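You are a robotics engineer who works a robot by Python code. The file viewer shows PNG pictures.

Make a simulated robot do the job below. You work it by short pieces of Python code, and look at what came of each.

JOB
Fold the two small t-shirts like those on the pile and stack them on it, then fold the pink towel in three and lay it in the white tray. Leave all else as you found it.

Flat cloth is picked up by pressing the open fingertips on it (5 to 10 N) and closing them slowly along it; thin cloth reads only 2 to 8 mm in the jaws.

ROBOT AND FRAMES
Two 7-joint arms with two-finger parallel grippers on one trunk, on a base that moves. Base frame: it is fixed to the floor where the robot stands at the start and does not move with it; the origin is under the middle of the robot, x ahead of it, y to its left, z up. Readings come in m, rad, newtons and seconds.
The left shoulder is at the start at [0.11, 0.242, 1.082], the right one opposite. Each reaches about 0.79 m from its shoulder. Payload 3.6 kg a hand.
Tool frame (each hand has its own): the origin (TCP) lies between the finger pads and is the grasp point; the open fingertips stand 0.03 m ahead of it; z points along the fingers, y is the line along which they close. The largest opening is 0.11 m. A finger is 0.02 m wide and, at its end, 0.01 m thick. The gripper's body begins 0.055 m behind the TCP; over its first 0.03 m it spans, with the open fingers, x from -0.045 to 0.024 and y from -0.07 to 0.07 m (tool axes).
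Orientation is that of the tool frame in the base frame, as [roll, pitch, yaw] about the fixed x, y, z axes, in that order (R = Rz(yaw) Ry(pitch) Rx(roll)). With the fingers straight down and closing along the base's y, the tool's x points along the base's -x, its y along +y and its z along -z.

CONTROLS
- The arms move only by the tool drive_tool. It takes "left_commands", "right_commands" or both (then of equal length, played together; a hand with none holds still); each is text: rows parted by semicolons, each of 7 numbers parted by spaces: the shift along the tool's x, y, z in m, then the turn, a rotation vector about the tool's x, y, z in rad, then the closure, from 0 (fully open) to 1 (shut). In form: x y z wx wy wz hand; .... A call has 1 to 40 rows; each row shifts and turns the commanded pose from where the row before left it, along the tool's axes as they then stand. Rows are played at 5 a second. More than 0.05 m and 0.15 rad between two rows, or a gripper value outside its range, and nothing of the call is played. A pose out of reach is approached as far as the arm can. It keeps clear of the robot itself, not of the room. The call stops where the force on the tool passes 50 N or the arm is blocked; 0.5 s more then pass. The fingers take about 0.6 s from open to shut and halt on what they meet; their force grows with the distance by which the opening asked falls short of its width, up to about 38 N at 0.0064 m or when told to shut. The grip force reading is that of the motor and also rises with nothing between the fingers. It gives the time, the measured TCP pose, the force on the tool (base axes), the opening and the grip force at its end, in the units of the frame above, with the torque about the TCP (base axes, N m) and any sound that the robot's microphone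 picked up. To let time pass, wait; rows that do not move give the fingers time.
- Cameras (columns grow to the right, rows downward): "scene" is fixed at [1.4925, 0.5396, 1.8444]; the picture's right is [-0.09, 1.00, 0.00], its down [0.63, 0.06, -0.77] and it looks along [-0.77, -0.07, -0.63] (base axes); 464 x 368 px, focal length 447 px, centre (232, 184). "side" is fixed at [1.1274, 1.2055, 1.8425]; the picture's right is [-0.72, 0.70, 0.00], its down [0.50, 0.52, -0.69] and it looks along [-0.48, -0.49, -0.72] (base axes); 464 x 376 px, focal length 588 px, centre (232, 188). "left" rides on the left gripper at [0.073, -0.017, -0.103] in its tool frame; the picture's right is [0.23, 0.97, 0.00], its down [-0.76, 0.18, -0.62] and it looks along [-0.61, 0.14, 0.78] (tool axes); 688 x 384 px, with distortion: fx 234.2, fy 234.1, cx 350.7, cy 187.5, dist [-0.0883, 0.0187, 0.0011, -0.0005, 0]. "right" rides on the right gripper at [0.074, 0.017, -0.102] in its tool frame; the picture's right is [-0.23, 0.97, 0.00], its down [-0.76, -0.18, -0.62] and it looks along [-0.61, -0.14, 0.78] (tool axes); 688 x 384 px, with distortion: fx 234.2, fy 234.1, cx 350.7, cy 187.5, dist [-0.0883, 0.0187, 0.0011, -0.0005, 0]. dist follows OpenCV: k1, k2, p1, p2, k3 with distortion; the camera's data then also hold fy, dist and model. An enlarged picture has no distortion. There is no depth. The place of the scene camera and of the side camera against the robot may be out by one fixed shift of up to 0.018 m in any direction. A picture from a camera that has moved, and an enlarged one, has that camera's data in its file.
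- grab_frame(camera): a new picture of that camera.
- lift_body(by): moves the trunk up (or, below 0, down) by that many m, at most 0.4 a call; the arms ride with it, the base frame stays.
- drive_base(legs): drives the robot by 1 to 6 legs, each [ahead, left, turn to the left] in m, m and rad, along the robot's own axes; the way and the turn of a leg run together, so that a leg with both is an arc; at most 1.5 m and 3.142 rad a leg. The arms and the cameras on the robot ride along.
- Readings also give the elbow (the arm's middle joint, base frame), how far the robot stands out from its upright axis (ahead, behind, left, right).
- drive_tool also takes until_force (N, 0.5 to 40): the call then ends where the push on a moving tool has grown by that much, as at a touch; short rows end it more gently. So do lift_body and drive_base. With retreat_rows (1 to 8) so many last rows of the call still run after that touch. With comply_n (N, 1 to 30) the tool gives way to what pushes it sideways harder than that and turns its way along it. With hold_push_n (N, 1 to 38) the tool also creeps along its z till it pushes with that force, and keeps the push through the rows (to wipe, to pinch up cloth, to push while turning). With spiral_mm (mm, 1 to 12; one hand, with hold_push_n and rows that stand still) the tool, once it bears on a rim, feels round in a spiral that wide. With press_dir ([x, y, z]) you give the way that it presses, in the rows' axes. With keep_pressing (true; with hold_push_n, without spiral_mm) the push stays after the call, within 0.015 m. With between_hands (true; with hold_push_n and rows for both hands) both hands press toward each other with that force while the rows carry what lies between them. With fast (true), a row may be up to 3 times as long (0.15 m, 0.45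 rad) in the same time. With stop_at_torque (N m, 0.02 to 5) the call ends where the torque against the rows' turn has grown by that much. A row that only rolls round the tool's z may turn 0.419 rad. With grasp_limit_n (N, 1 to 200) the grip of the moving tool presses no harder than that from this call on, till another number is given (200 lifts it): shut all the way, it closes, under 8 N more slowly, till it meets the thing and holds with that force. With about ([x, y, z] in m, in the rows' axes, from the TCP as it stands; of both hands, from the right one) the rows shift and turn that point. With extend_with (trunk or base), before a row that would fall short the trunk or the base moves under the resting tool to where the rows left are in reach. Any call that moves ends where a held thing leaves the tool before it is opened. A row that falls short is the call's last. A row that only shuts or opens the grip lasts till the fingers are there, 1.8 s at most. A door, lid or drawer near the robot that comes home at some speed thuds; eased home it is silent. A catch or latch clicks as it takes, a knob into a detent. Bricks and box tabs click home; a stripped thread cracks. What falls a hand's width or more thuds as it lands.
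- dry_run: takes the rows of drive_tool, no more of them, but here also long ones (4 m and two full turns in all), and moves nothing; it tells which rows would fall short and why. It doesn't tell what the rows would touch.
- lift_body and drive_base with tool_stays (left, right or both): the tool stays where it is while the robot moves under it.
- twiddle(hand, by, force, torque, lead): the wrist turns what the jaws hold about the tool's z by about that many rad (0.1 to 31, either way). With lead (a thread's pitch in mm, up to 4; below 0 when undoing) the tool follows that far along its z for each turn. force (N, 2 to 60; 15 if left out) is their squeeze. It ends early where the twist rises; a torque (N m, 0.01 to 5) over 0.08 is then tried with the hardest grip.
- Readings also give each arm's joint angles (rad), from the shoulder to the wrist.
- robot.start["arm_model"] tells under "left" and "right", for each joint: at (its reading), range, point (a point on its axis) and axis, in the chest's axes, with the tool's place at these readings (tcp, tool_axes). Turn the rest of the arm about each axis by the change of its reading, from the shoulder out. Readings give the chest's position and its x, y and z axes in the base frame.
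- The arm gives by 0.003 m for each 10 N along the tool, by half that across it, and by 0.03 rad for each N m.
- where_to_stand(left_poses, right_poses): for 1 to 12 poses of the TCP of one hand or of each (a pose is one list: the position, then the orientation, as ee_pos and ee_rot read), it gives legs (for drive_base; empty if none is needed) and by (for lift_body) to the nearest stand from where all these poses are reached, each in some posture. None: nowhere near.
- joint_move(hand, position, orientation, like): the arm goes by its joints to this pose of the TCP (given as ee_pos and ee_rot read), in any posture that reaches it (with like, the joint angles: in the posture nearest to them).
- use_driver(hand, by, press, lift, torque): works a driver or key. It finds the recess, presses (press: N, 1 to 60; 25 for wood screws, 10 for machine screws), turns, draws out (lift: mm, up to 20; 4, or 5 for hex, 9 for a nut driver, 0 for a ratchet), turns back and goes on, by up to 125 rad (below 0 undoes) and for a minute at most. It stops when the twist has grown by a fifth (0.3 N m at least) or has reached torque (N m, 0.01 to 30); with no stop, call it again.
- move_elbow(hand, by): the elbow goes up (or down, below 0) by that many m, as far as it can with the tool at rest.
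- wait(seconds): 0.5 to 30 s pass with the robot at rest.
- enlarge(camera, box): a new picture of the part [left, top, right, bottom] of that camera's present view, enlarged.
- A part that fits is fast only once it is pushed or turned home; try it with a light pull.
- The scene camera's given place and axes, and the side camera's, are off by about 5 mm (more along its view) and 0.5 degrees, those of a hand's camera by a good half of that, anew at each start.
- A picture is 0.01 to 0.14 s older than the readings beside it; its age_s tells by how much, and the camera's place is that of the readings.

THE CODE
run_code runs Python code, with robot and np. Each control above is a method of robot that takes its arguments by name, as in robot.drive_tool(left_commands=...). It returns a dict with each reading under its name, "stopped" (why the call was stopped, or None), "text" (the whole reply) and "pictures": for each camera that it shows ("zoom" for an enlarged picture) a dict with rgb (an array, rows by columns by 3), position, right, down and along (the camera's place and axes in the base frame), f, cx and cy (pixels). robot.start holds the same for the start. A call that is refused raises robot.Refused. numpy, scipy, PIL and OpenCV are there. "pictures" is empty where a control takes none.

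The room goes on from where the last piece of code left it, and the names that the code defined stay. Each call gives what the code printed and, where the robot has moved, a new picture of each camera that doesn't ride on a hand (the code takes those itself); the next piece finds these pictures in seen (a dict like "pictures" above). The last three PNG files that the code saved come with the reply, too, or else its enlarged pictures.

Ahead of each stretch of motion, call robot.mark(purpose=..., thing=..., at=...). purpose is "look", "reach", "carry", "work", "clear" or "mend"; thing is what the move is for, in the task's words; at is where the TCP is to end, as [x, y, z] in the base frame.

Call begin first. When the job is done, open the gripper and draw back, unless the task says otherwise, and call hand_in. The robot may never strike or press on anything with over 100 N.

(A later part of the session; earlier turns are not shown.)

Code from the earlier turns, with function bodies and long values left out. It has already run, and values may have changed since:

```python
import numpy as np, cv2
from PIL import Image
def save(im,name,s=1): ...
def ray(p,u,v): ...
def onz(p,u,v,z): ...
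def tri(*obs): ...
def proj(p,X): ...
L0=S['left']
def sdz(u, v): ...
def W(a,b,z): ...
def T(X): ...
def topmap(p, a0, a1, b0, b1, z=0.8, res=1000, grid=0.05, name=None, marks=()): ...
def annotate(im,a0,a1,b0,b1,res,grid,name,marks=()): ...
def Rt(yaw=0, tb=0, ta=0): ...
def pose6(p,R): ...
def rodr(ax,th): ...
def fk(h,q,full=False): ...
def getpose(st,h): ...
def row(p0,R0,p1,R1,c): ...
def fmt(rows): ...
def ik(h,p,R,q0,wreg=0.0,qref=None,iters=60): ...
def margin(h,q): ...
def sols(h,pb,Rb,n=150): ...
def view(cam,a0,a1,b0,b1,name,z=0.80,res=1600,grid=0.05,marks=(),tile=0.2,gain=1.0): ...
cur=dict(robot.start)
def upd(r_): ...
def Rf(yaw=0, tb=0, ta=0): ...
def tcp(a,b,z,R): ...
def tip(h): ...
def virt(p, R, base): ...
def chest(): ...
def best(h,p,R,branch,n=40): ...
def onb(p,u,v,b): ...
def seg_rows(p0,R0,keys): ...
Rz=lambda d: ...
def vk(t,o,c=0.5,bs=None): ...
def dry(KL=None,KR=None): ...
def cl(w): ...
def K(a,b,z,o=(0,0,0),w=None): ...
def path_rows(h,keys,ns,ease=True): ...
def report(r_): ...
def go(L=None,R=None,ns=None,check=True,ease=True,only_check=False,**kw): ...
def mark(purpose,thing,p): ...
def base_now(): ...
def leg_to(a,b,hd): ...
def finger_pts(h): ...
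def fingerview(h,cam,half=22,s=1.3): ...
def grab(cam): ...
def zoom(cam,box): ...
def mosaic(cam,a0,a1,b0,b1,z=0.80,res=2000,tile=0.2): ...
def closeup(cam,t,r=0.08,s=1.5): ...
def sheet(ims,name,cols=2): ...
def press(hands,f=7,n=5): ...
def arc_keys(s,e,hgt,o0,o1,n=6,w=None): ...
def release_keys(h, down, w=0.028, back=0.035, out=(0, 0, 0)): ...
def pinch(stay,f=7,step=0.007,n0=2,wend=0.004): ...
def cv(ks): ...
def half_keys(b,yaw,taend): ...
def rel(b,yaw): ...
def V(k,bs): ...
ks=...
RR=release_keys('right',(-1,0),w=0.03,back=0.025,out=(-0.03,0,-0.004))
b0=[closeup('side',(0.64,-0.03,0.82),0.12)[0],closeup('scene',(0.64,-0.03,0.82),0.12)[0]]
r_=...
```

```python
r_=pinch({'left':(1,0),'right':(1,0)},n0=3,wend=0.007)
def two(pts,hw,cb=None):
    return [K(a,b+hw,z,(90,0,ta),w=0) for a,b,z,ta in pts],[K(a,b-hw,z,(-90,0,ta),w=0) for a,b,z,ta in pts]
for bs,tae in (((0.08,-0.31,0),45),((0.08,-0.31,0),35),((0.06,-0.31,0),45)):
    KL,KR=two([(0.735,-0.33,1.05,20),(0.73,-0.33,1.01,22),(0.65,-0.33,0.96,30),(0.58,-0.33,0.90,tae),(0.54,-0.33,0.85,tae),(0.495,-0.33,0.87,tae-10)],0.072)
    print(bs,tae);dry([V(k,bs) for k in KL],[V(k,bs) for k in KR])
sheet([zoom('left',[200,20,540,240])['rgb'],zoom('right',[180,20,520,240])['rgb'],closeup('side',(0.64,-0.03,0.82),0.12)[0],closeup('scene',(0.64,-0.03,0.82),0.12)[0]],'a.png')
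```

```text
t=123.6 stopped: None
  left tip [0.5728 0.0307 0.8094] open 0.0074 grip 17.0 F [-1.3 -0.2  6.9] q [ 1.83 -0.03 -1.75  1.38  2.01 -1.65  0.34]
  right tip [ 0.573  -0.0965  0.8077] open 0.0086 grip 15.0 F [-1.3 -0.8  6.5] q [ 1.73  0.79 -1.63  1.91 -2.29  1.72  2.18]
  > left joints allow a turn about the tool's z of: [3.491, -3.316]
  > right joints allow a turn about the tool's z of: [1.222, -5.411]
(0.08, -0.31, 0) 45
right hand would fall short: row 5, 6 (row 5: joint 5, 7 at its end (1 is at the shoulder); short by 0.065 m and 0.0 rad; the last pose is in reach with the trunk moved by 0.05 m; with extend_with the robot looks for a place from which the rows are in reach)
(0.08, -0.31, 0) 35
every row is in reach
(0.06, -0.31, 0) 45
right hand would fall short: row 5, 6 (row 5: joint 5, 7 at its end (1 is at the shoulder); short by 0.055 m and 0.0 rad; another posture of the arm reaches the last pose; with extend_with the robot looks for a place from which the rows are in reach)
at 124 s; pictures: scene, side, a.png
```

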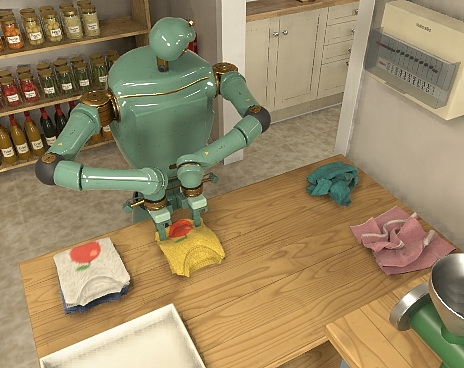

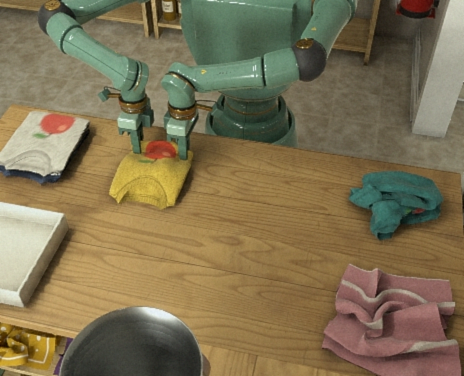

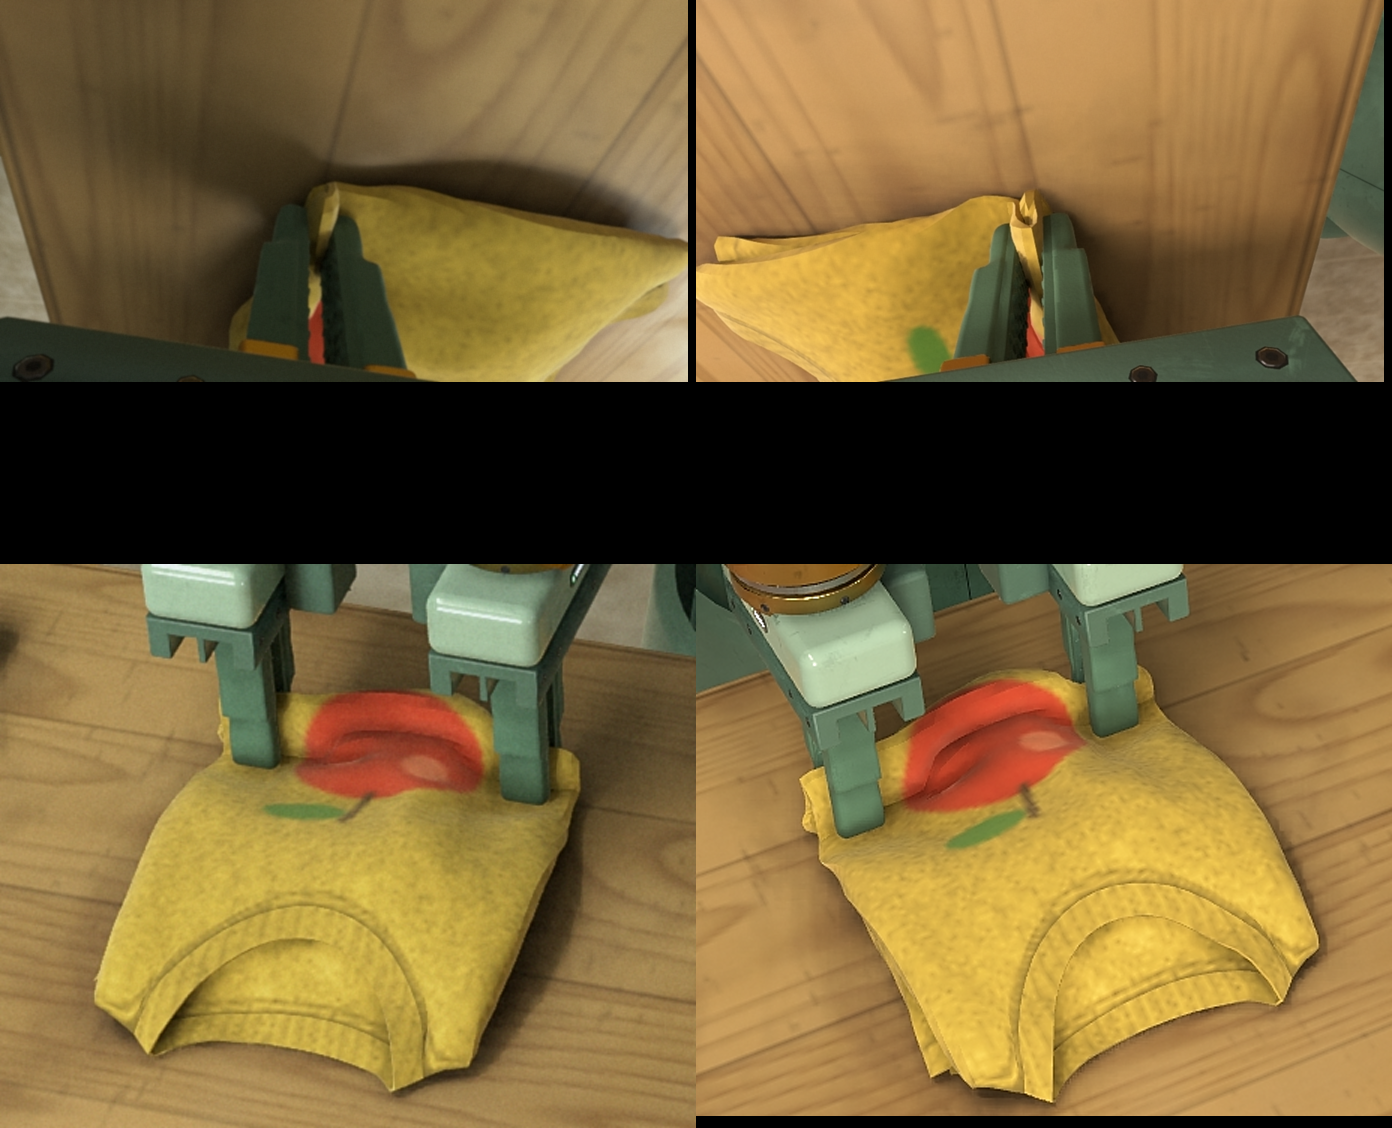

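```python
bs=(0.085,-0.235,0)
KL,KR=two([(0.735,-0.33,1.05,20),(0.73,-0.33,1.01,22),(0.65,-0.33,0.96,30),(0.58,-0.33,0.90,36),(0.54,-0.33,0.85,38),(0.495,-0.33,0.87,28)],0.071)
t=dry([V(k,bs) for k in KL],[V(k,bs) for k in KR])
if 'short' not in t:
    mark('carry','yellow t-shirt',tcp(0.54,-0.26,0.85,Rf(90,0,38)))
    KL=[K(0.585,0.036,0.87,(90,0,15),w=0),K(0.64,0.05,0.96,(90,0,18)),K(0.70,0.076,1.055,(90,0,20))]
    KR=[K(0.585,-0.100,0.87,(-90,0,15),w=0),K(0.64,-0.090,0.96,(-90,0,18)),K(0.70,-0.065,1.055,(-90,0,20))]
    r_=go(L=KL,R=KR,ns=[4,5,5])
    if r_:
        b0=[closeup('side',(0.70,0.0,0.95),0.15)[0],closeup('scene',(0.70,0.0,0.95),0.15)[0]]
        r_=upd(robot.drive_base(legs=[leg_to(*bs)]));report(r_);print(base_now())
        zs=closeup('side',(0.73,-0.33,0.93),0.16);zc=closeup('scene',(0.73,-0.33,0.93),0.16)
        sheet(b0+[zs[0],zc[0]],'a.png')
```

```text
right hand would fall short: row 5, 6 (row 5: joint 4, 5 at its end (1 is at the shoulder); short by 0.017 m and 0.017 rad; the last pose is in reach with the trunk moved by 0.05 m; with extend_with the robot looks for a place from which the rows are in reach)
at 124 s; pictures: scene, side
```

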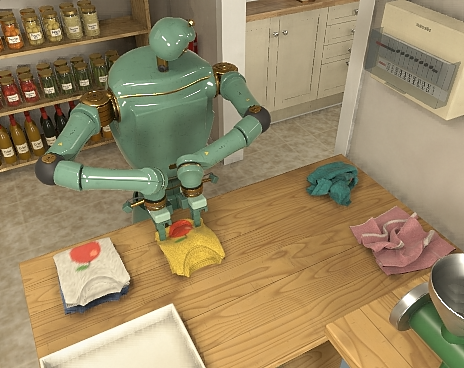

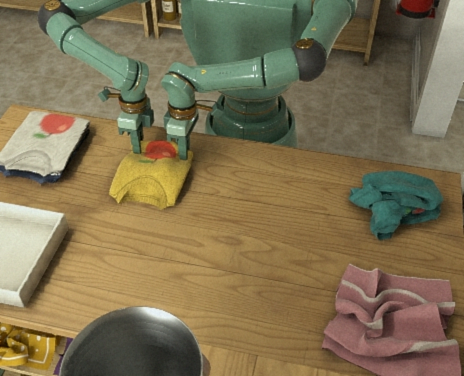

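```python
KL,KR=two([(0.735,-0.33,1.05,22),(0.73,-0.33,1.01,24),(0.65,-0.33,0.96,30),(0.58,-0.33,0.90,34),(0.54,-0.33,0.85,36),(0.50,-0.33,0.87,26)],0.071)
for bs in ((0.06,-0.25,0),(0.06,-0.28,0),(0.07,-0.31,0)):
    t=dry([V(k,bs) for k in KL],[V(k,bs) for k in KR])
    if 'short' not in t: break
print(bs)
if 'short' not in t:
    cb=-0.33+(base_now()[1]-bs[1]);ca=0.725-(bs[0]-base_now()[0]);u=cb+0.033
    mark('carry','yellow t-shirt',tcp(0.54,-0.26,0.85,Rf(90,0,36)))
    KL=[K(0.585,0.036,0.87,(90,0,15),w=0),K(0.645,0.038+0.3*u,0.96,(90,0,18)),K(ca,cb+0.0705,1.055,(90,0,22))]
    KR=[K(0.585,-0.100,0.87,(-90,0,15),w=0),K(0.645,-0.102+0.3*u,0.96,(-90,0,18)),K(ca,cb-0.0705,1.055,(-90,0,22))]
    r_=go(L=KL,R=KR,ns=[4,5,6])
    if r_:
        b0=[closeup('side',(0.70,cb,0.95),0.15)[0],closeup('scene',(0.70,cb,0.95),0.15)[0]]
        r_=upd(robot.drive_base(legs=[leg_to(*bs)]));report(r_);print(base_now())
        zs=closeup('side',(0.73,-0.33,0.93),0.16);zc=closeup('scene',(0.73,-0.33,0.93),0.16)
        sheet(b0+[zs[0],zc[0]],'a.png')
```

```text
every row is in reach
(0.06, -0.25, 0)
t=127.3 stopped: None
  left tip [0.7233 0.0903 1.0505] open 0.0072 grip 16.2 F [ 0.4  0.1 -0.5] q [ 2.16 -0.03 -1.54  0.9   2.13 -1.91 -0.03]
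  right tip [ 0.7237 -0.0509  1.0506] open 0.0082 grip 13.0 F [-0.5 -0.   0.1] q [ 2.15  0.44 -1.53  1.29 -2.24  1.92  1.8 ]
  > left joints allow a turn about the tool's z of: [3.142, -3.316]
  > right joints allow a turn about the tool's z of: [1.396, -4.887]
t=130.2 stopped: None
  left tip [ 0.7263 -0.2704  1.0503] open 0.0072 grip 15.6 F [ 0.2 -0.1 -0.1] q [ 2.16 -0.03 -1.54  0.91  2.13 -1.91 -0.03]
  right tip [ 0.726  -0.4121  1.0501] open 0.0082 grip 13.3 F [0.1 0.  0.3] q [ 2.15  0.44 -1.53  1.29 -2.24  1.92  1.81]
[ 0.0603 -0.2588 -0.2841]
at 130 s; pictures: scene, side, a.png
```

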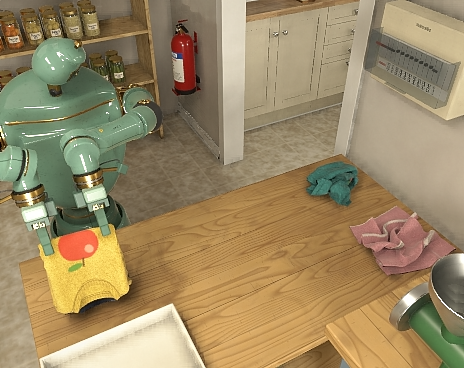

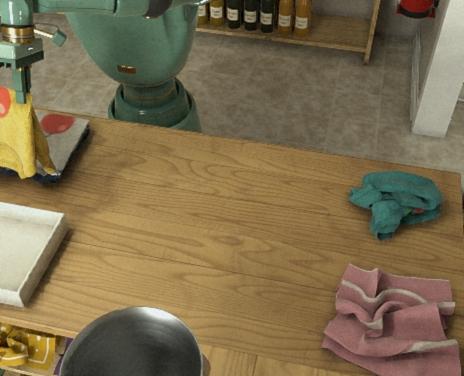

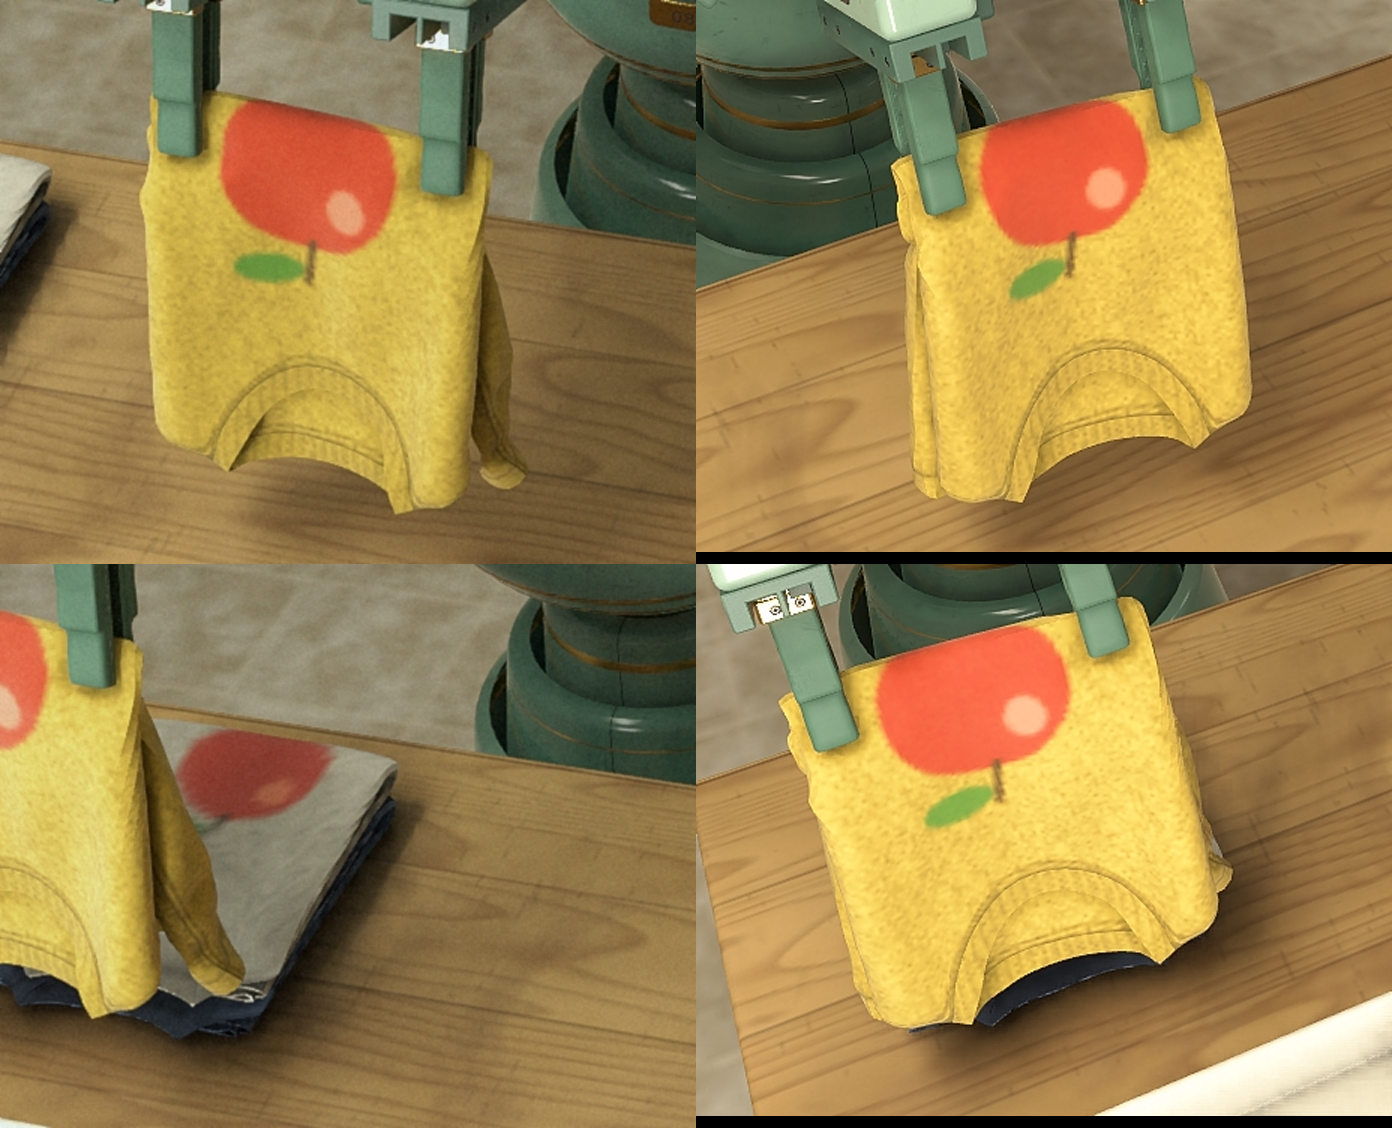

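```python
def tr2(s,c,zs_=None,zc_=None,k=1.5):
    X,e=tri(((zs_ or zs)[1],s[0]/k,s[1]/k),((zc_ or zc)[1],c[0]/k,c[1]/k));return T(X).round(4),e
print('collar L',tr2((95,455),(464,399)));print('shoulder L',tr2((140,443),(512,365)));print('hem L',tr2((243,418),(536,316)),tr2((220,431),(522,329)))
print('corner',tr2((139,80),(443,36)))
print(T(onz(zc[1],(971-696)/1.5,(1023-564)/1.5,0.857)))
sheet([grab('left')['rgb'],grab('right')['rgb']],'a.png')
```

```text
collar L (array([ 0.7915, -0.2954,  0.8725]), [0.0013, 0.0013])
shoulder L (array([ 0.7912, -0.2666,  0.886 ]), [0.0001, 0.0001])
hem L (array([ 0.7381, -0.2405,  0.8562]), [0.0019, 0.0019]) (array([ 0.7449, -0.2506,  0.8542]), [0.0007, 0.0007])
corner (array([ 0.7203, -0.2529,  1.0696]), [0.0007, 0.0007])
[ 0.7677 -0.3956  0.857 ]
at 131 s; pictures: a.png
```

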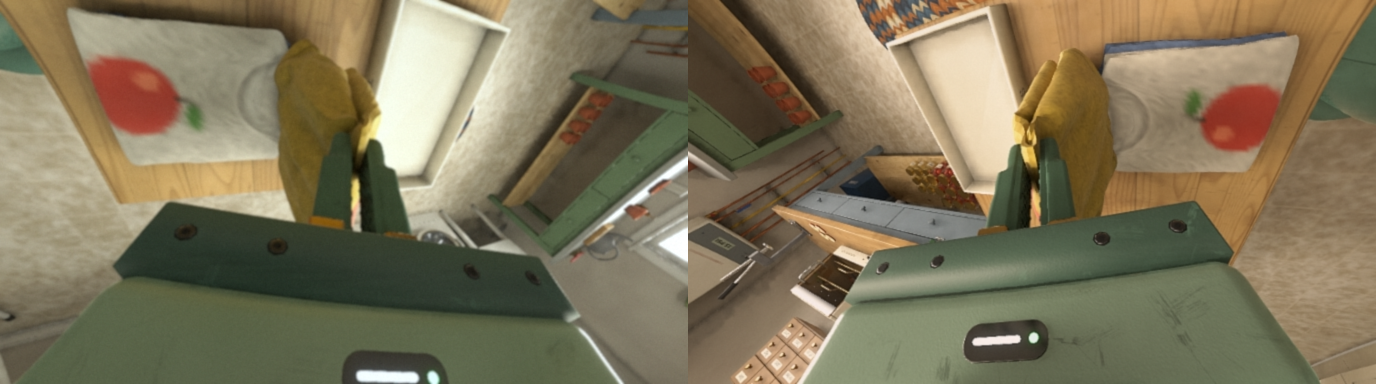

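```python
KL,KR=two([(0.712,-0.331,1.015,23),(0.66,-0.33,0.985,28),(0.60,-0.33,0.94,32),(0.558,-0.33,0.887,35),(0.541,-0.33,0.850,36)],0.0708)
r_=go(L=KL,R=KR,ns=[4,4,4,4,4])
view('side',0.44,0.82,-0.5,-0.15,'m2.png',z=0.85,res=1800);view('scene',0.44,0.82,-0.5,-0.15,'m1.png',z=0.85,res=1800)
sheet([np.array(Image.open('m1.png')),np.array(Image.open('m2.png'))],'m2.png')
sheet([grab('left')['rgb'],grab('right')['rgb']],'m1.png')
```

```text
t=135.5 stopped: None
  left tip [ 0.5403 -0.2582  0.852 ] open 0.0074 grip 17.4 F [0.2 0.6 6. ] q [ 2.02  0.15 -1.92  2.12  1.54 -1.77  1.06]
  right tip [ 0.5406 -0.4     0.851 ] open 0.0082 grip 12.9 F [-0.3  0.4  2.2] q [ 1.98  0.68 -1.96  2.41 -2.85  1.72  2.9 ]
  > left joints allow a turn about the tool's z of: [4.014, -1.92]
  > right joints allow a turn about the tool's z of: [0.0, -6.283]
at 136 s; pictures: scene, side, m2.png, m1.png
```

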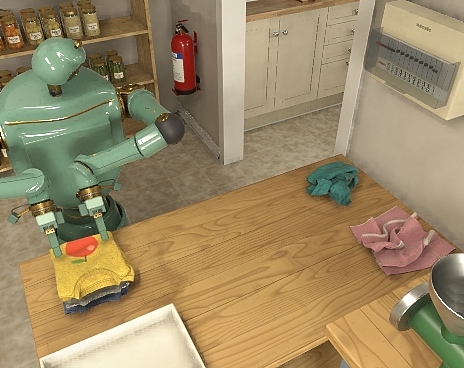

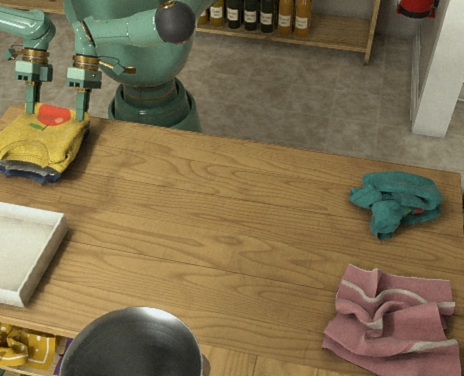

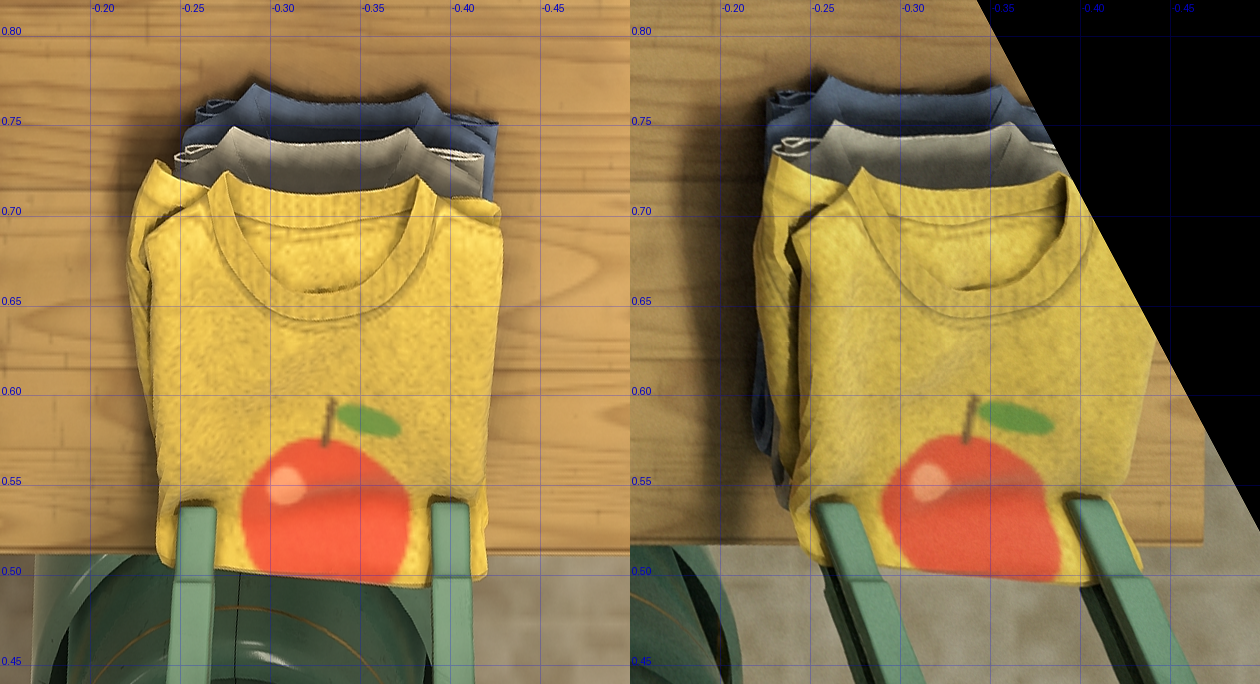

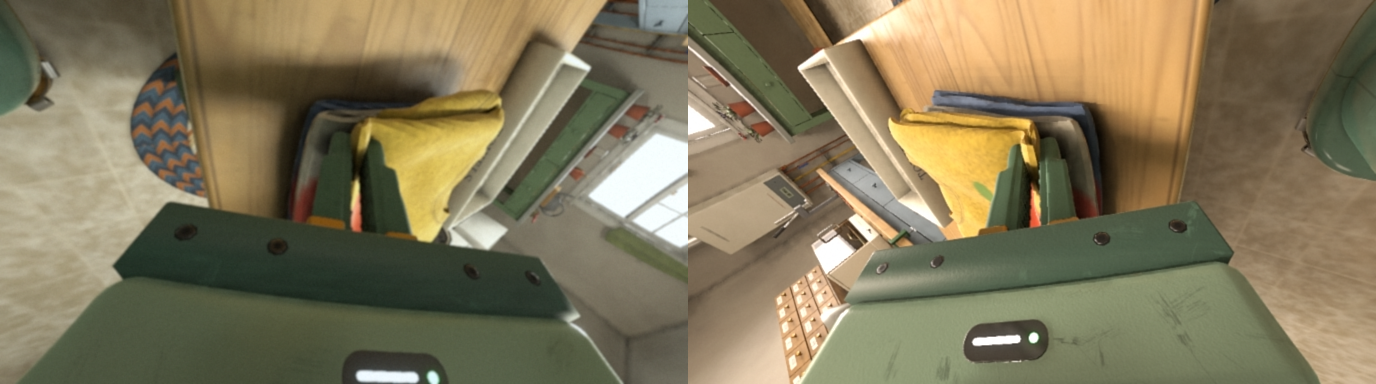

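```python
mark('clear','yellow t-shirt',tcp(0.49,-0.26,0.90,Rf(90,0,20)))
def rel2(b,yaw): return [K(0.548,b,0.861,(yaw,0,34),w=0.026),K(0.515,b,0.866,(yaw,0,26)),K(0.485,b,0.875,(yaw,0,18)),K(0.475,b,0.93,(yaw,0,10))]
r_=go(L=rel2(-0.258,90),R=rel2(-0.40,-90),ns=[4,3,3,4])
view('side',0.44,0.82,-0.5,-0.15,'m2.png',z=0.855,res=1800);view('scene',0.44,0.82,-0.5,-0.15,'m1.png',z=0.855,res=1800)
sheet([np.array(Image.open('m1.png')),np.array(Image.open('m2.png'))],'m2.png')
zs=closeup('side',(0.62,-0.33,0.84),0.14);zc=closeup('scene',(0.62,-0.33,0.84),0.14)
sheet([zs[0],zc[0],grab('left')['rgb'],grab('right')['rgb']],'m1.png')
```

```text
t=139.3 stopped: None
  left tip [ 0.4751 -0.2586  0.9285] open 0.0265 grip 0.2 F [ 0.1  0.3 -0.2] q [ 2.18  0.23 -1.69  2.03  2.22 -1.71  0.73]
  right tip [ 0.4749 -0.4013  0.928 ] open 0.0266 grip 0.1 F [-0.6  0.   0.2] q [ 2.13  0.74 -1.66  2.33 -2.08  1.82  2.57]
  > left joints allow a turn about the tool's z of: [4.363, -3.142]
  > right joints allow a turn about the tool's z of: [1.047, -5.585]
at 139 s; pictures: scene, side, m2.png, m1.png
```

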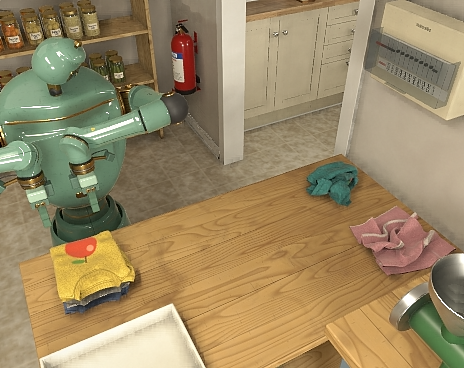

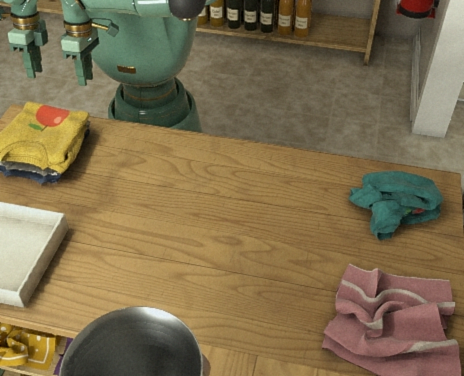

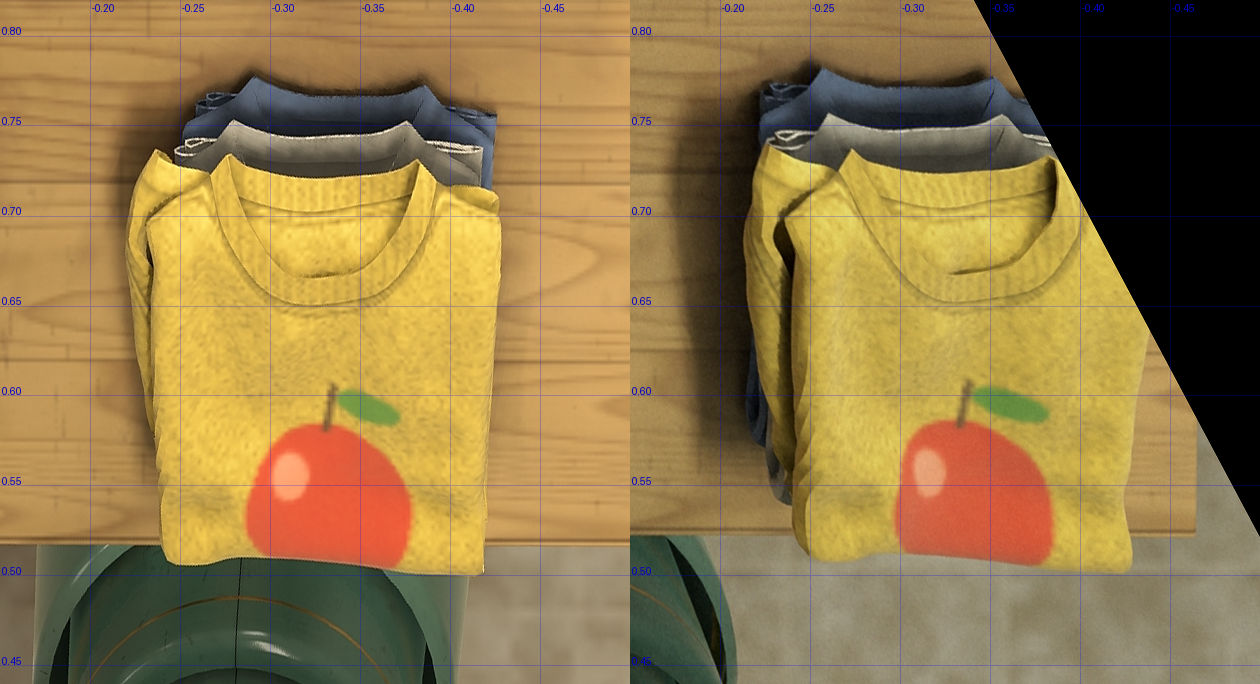

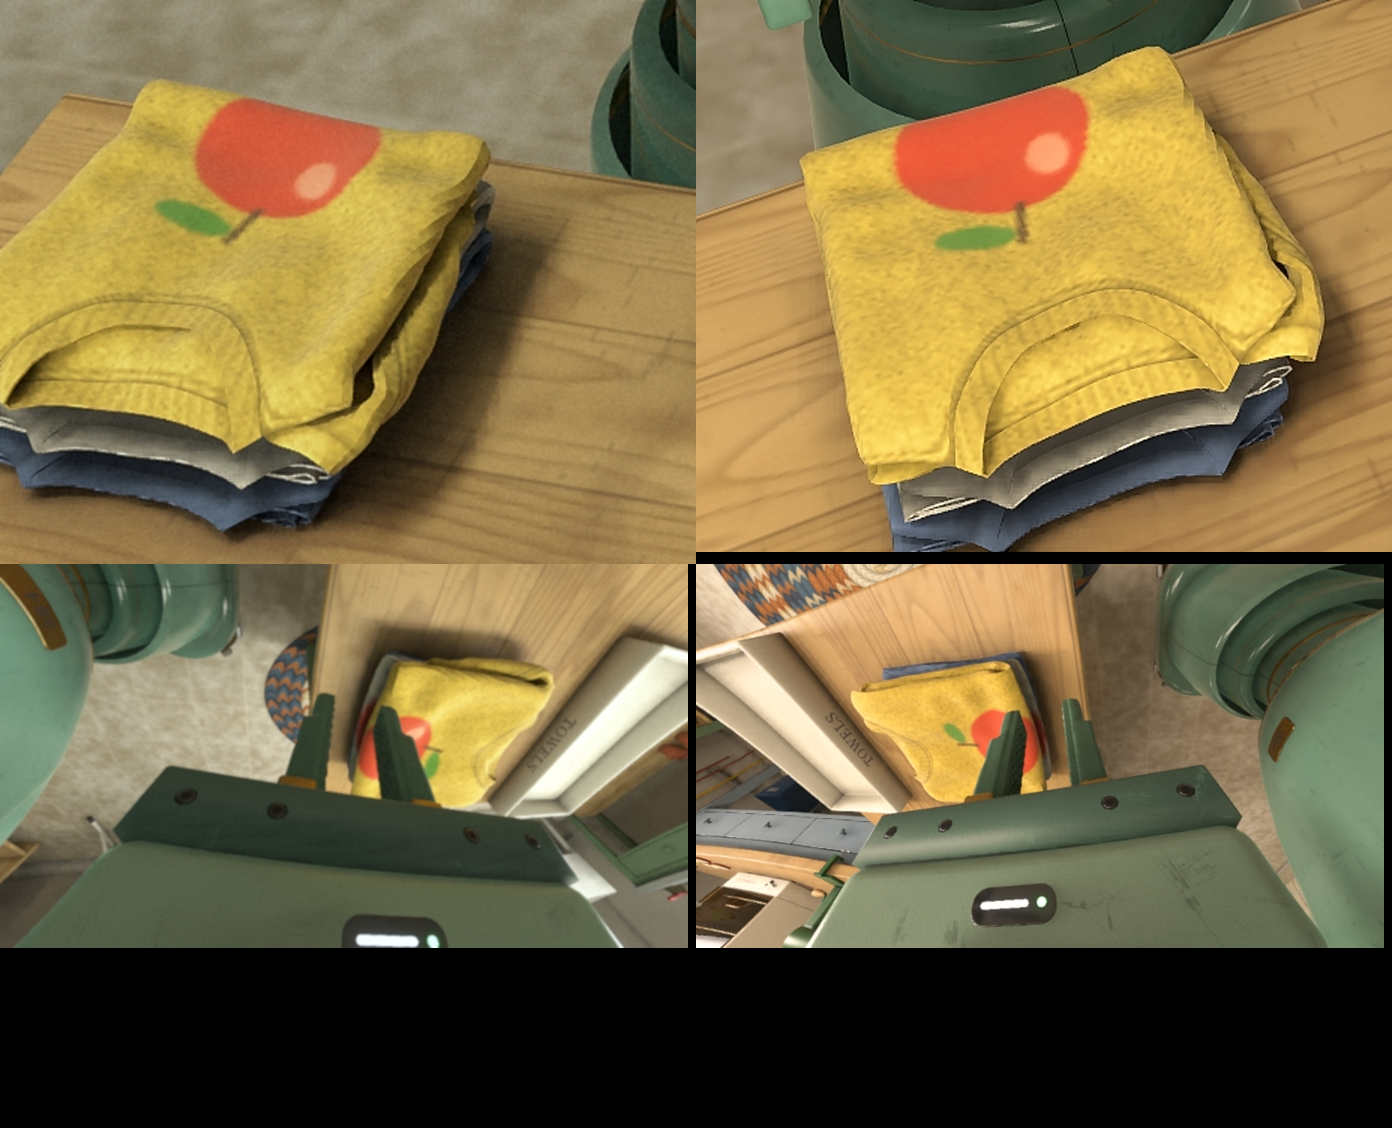

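```python
zs=closeup('side',(0.67,-0.24,0.85),0.065);zc=closeup('scene',(0.67,-0.24,0.85),0.07)
sheet([zs[0],zc[0],zoom('left',[440,60,580,180])['rgb']],'a.png')
ts=closeup('side',(0.61,0.58,0.82),0.125,s=2);tc=closeup('scene',(0.61,0.58,0.82),0.125,s=2)
save(ts[0],'b.png');save(tc[0],'c.png')
```

```text
at 139 s; pictures: a.png, b.png, c.png
```

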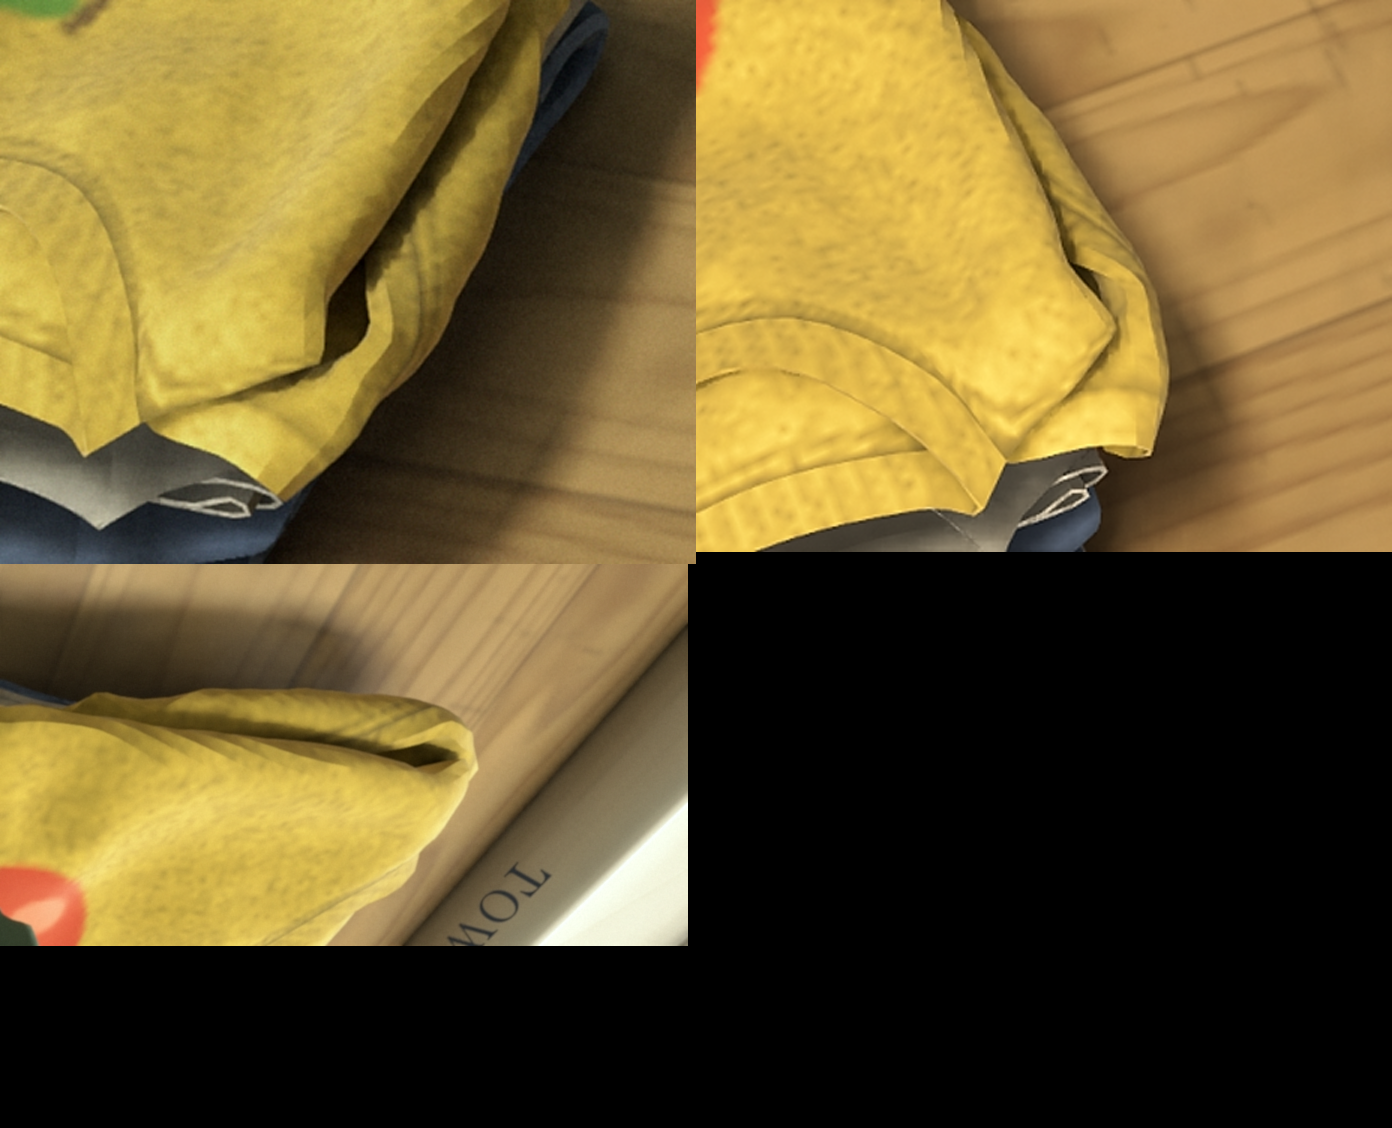

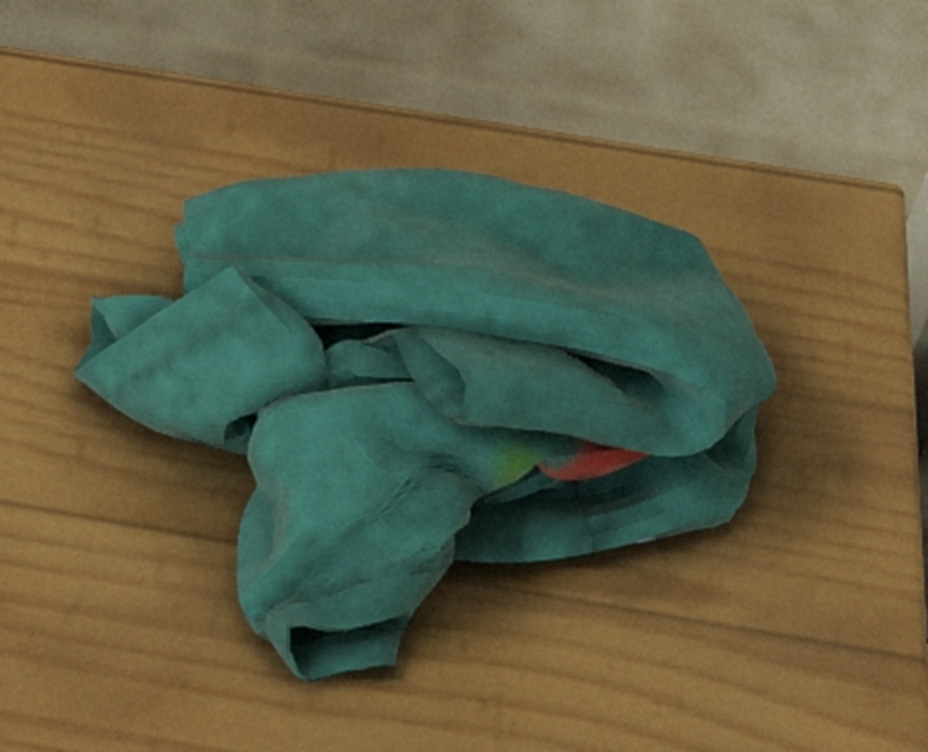

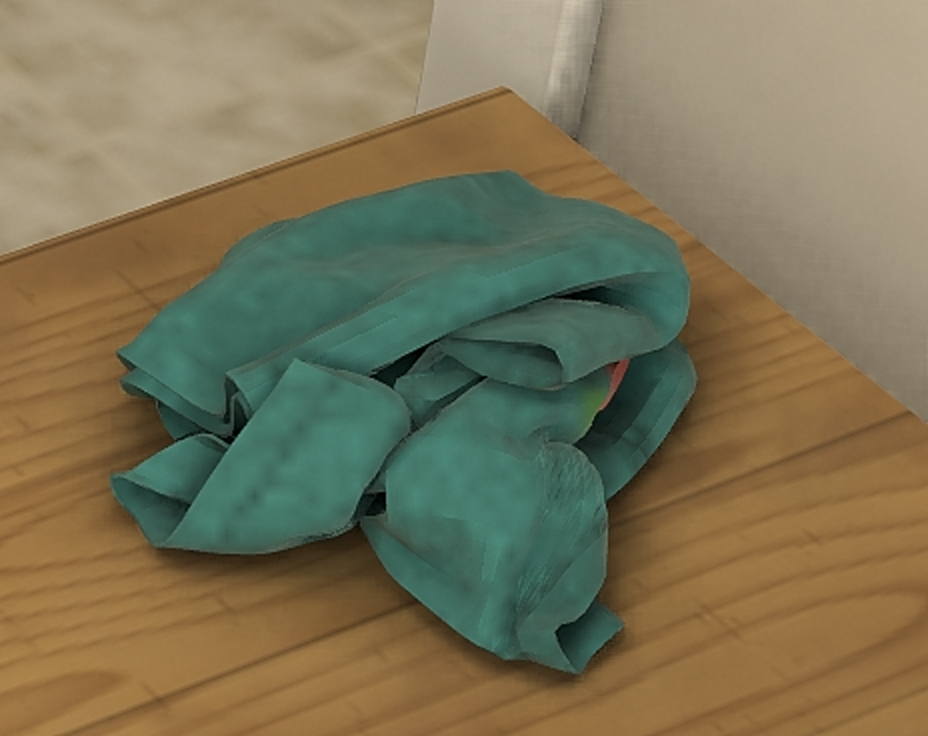

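```python
feat={'A low corner':((303,681),(577,673)),'A right':((396,665),(623,628)),'A top':((290,628),(556,632)),'B tip low':((75,372),(160,546)),'B tip up':((93,297),(112,477)),'B top':((235,267),(297,359)),
'C':((463,420),(560,388)),'band end':((186,200),(118,352)),'band corner':((700,238),(512,172)),'leaf':((515,465),(595,400))}
for k,(s,c) in feat.items(): print(k,tr2(s,c,ts,tc,2))
a=view('side',0.46,0.78,0.42,0.74,'m2.png',z=0.83,res=2200,grid=0.02,gain=1.5);b=view('scene',0.46,0.78,0.42,0.74,'m1.png',z=0.83,res=2200,grid=0.02,gain=1.4)
sheet([np.array(Image.open('m1.png')),np.array(Image.open('m2.png'))],'m2.png')
im=L0['rgb'][30:200,330:510];save(np.clip(im*1.3,0,255).astype(np.uint8),'m1.png',5)
```

```text
A low corner (array([0.7294, 0.533 , 0.8014]), [0.0017, 0.0017])
A right (array([0.7178, 0.5605, 0.801 ]), [0.0006, 0.0006])
A top (array([0.7238, 0.5258, 0.8177]), [0.0012, 0.0012])
B tip low (array([0.6186, 0.4531, 0.8031]), [0.0005, 0.0005])
B tip up (array([0.5877, 0.4557, 0.8079]), [0.0008, 0.0008])
B top (array([0.6226, 0.4945, 0.8667]), [0.001, 0.001])
C (array([0.6639, 0.5678, 0.8571]), [0.0006, 0.0006])
band end (array([0.5524, 0.481 , 0.8251]), [0.0012, 0.0012])
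band corner (array([0.5498, 0.6434, 0.8411]), [0.0011, 0.0011])
leaf (array([0.6624, 0.587 , 0.8419]), [0.0023, 0.0023])
at 139 s; pictures: m2.png, m1.png
```

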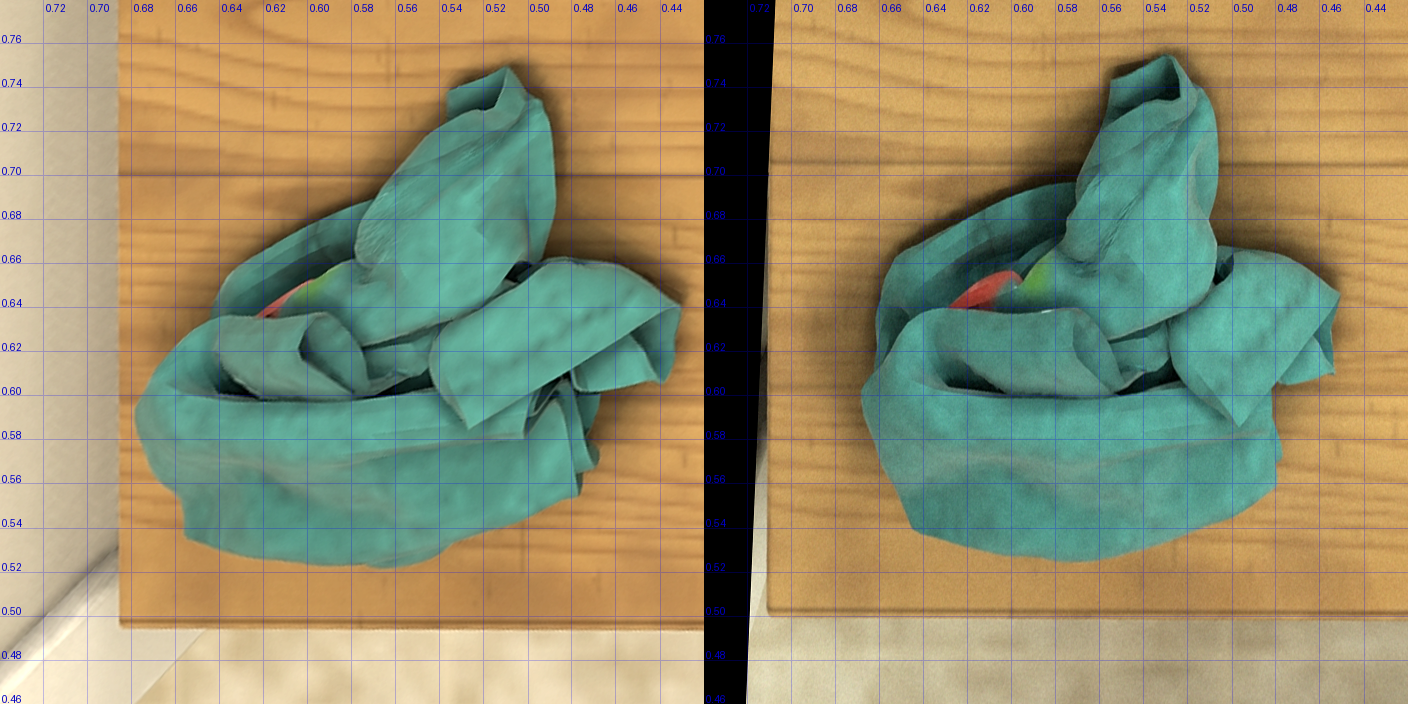

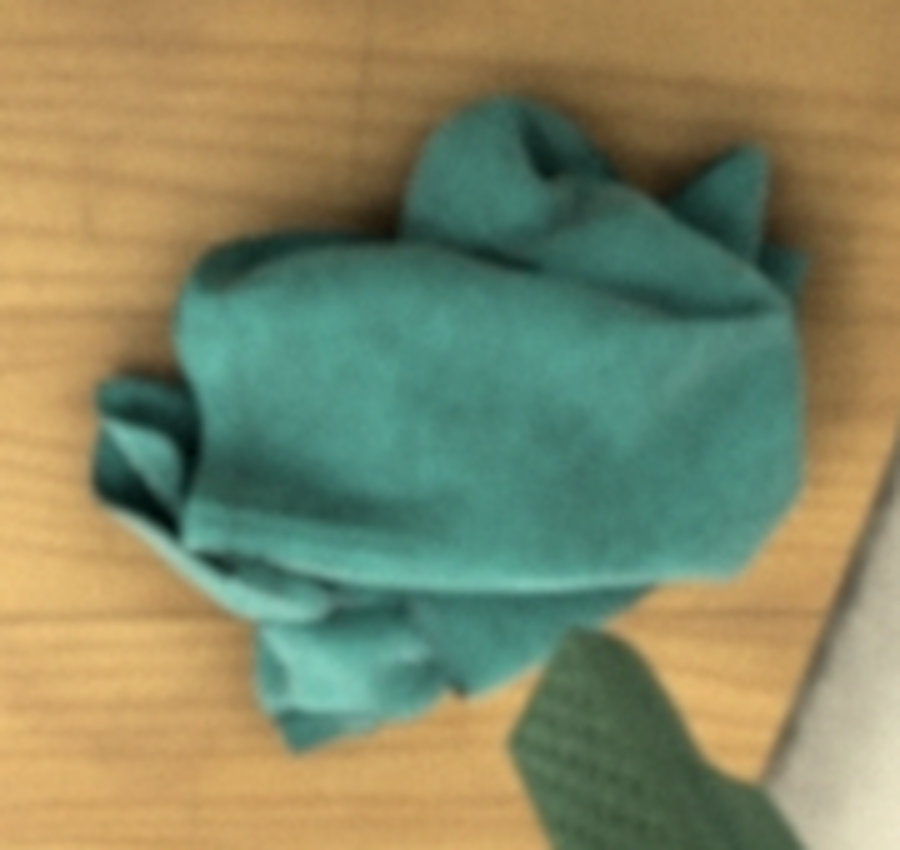

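```python
mark('reach','teal t-shirt',tcp(0.622,0.47,0.82,Rf()))
r_=upd(robot.drive_base(legs=[leg_to(0.15,0.06,0)]));report(r_);print(base_now())
r_=go(L=[K(0.60,0.28,0.94,(60,0,3),w=0.05),K(0.62,0.44,0.925,(30,0,0),w=0.06)],R=[K(0.60,-0.08,0.94,(-50,0,3),w=0.05),K(0.62,-0.06,0.94,(-10,0,0))],ns=[7,6])
print(T(cur['left_elbow']))
L2=grab('left');save(zoom('left',[60,20,400,250])['rgb'],'a.png',1.8)
```

```text
t=141.7 stopped: None
  left tip [0.5635 0.0625 0.9281] open 0.0265 grip 0.0 F [-0.   0.4  0. ] q [ 2.18  0.23 -1.69  2.03  2.22 -1.71  0.73]
  right tip [ 0.5644 -0.0807  0.9281] open 0.0266 grip 0.0 F [-0.2 -0.3  0. ] q [ 2.13  0.74 -1.66  2.33 -2.08  1.82  2.57]
[0.146  0.0567 0.6326]
t=145.1 stopped: None
  left tip [0.6203 0.4395 0.9251] open 0.0605 grip 0.1 F [0.9 0.  0.2] q [ 1.88  1.25 -1.44  1.91  2.4  -2.16 -1.21]
  right tip [ 0.6198 -0.0602  0.9398] open 0.0496 grip 0.1 F [-0.4 -0.2 -0.3] q [ 2.2   0.59 -1.77  1.93 -1.83  1.78  0.93]
  > left joints allow a turn about the tool's z of: [2.269, -4.363]
  > right joints allow a turn about the tool's z of: [2.094, -3.84]
[0.3759 0.588  1.0948]
at 145 s; pictures: scene, side, a.png
```

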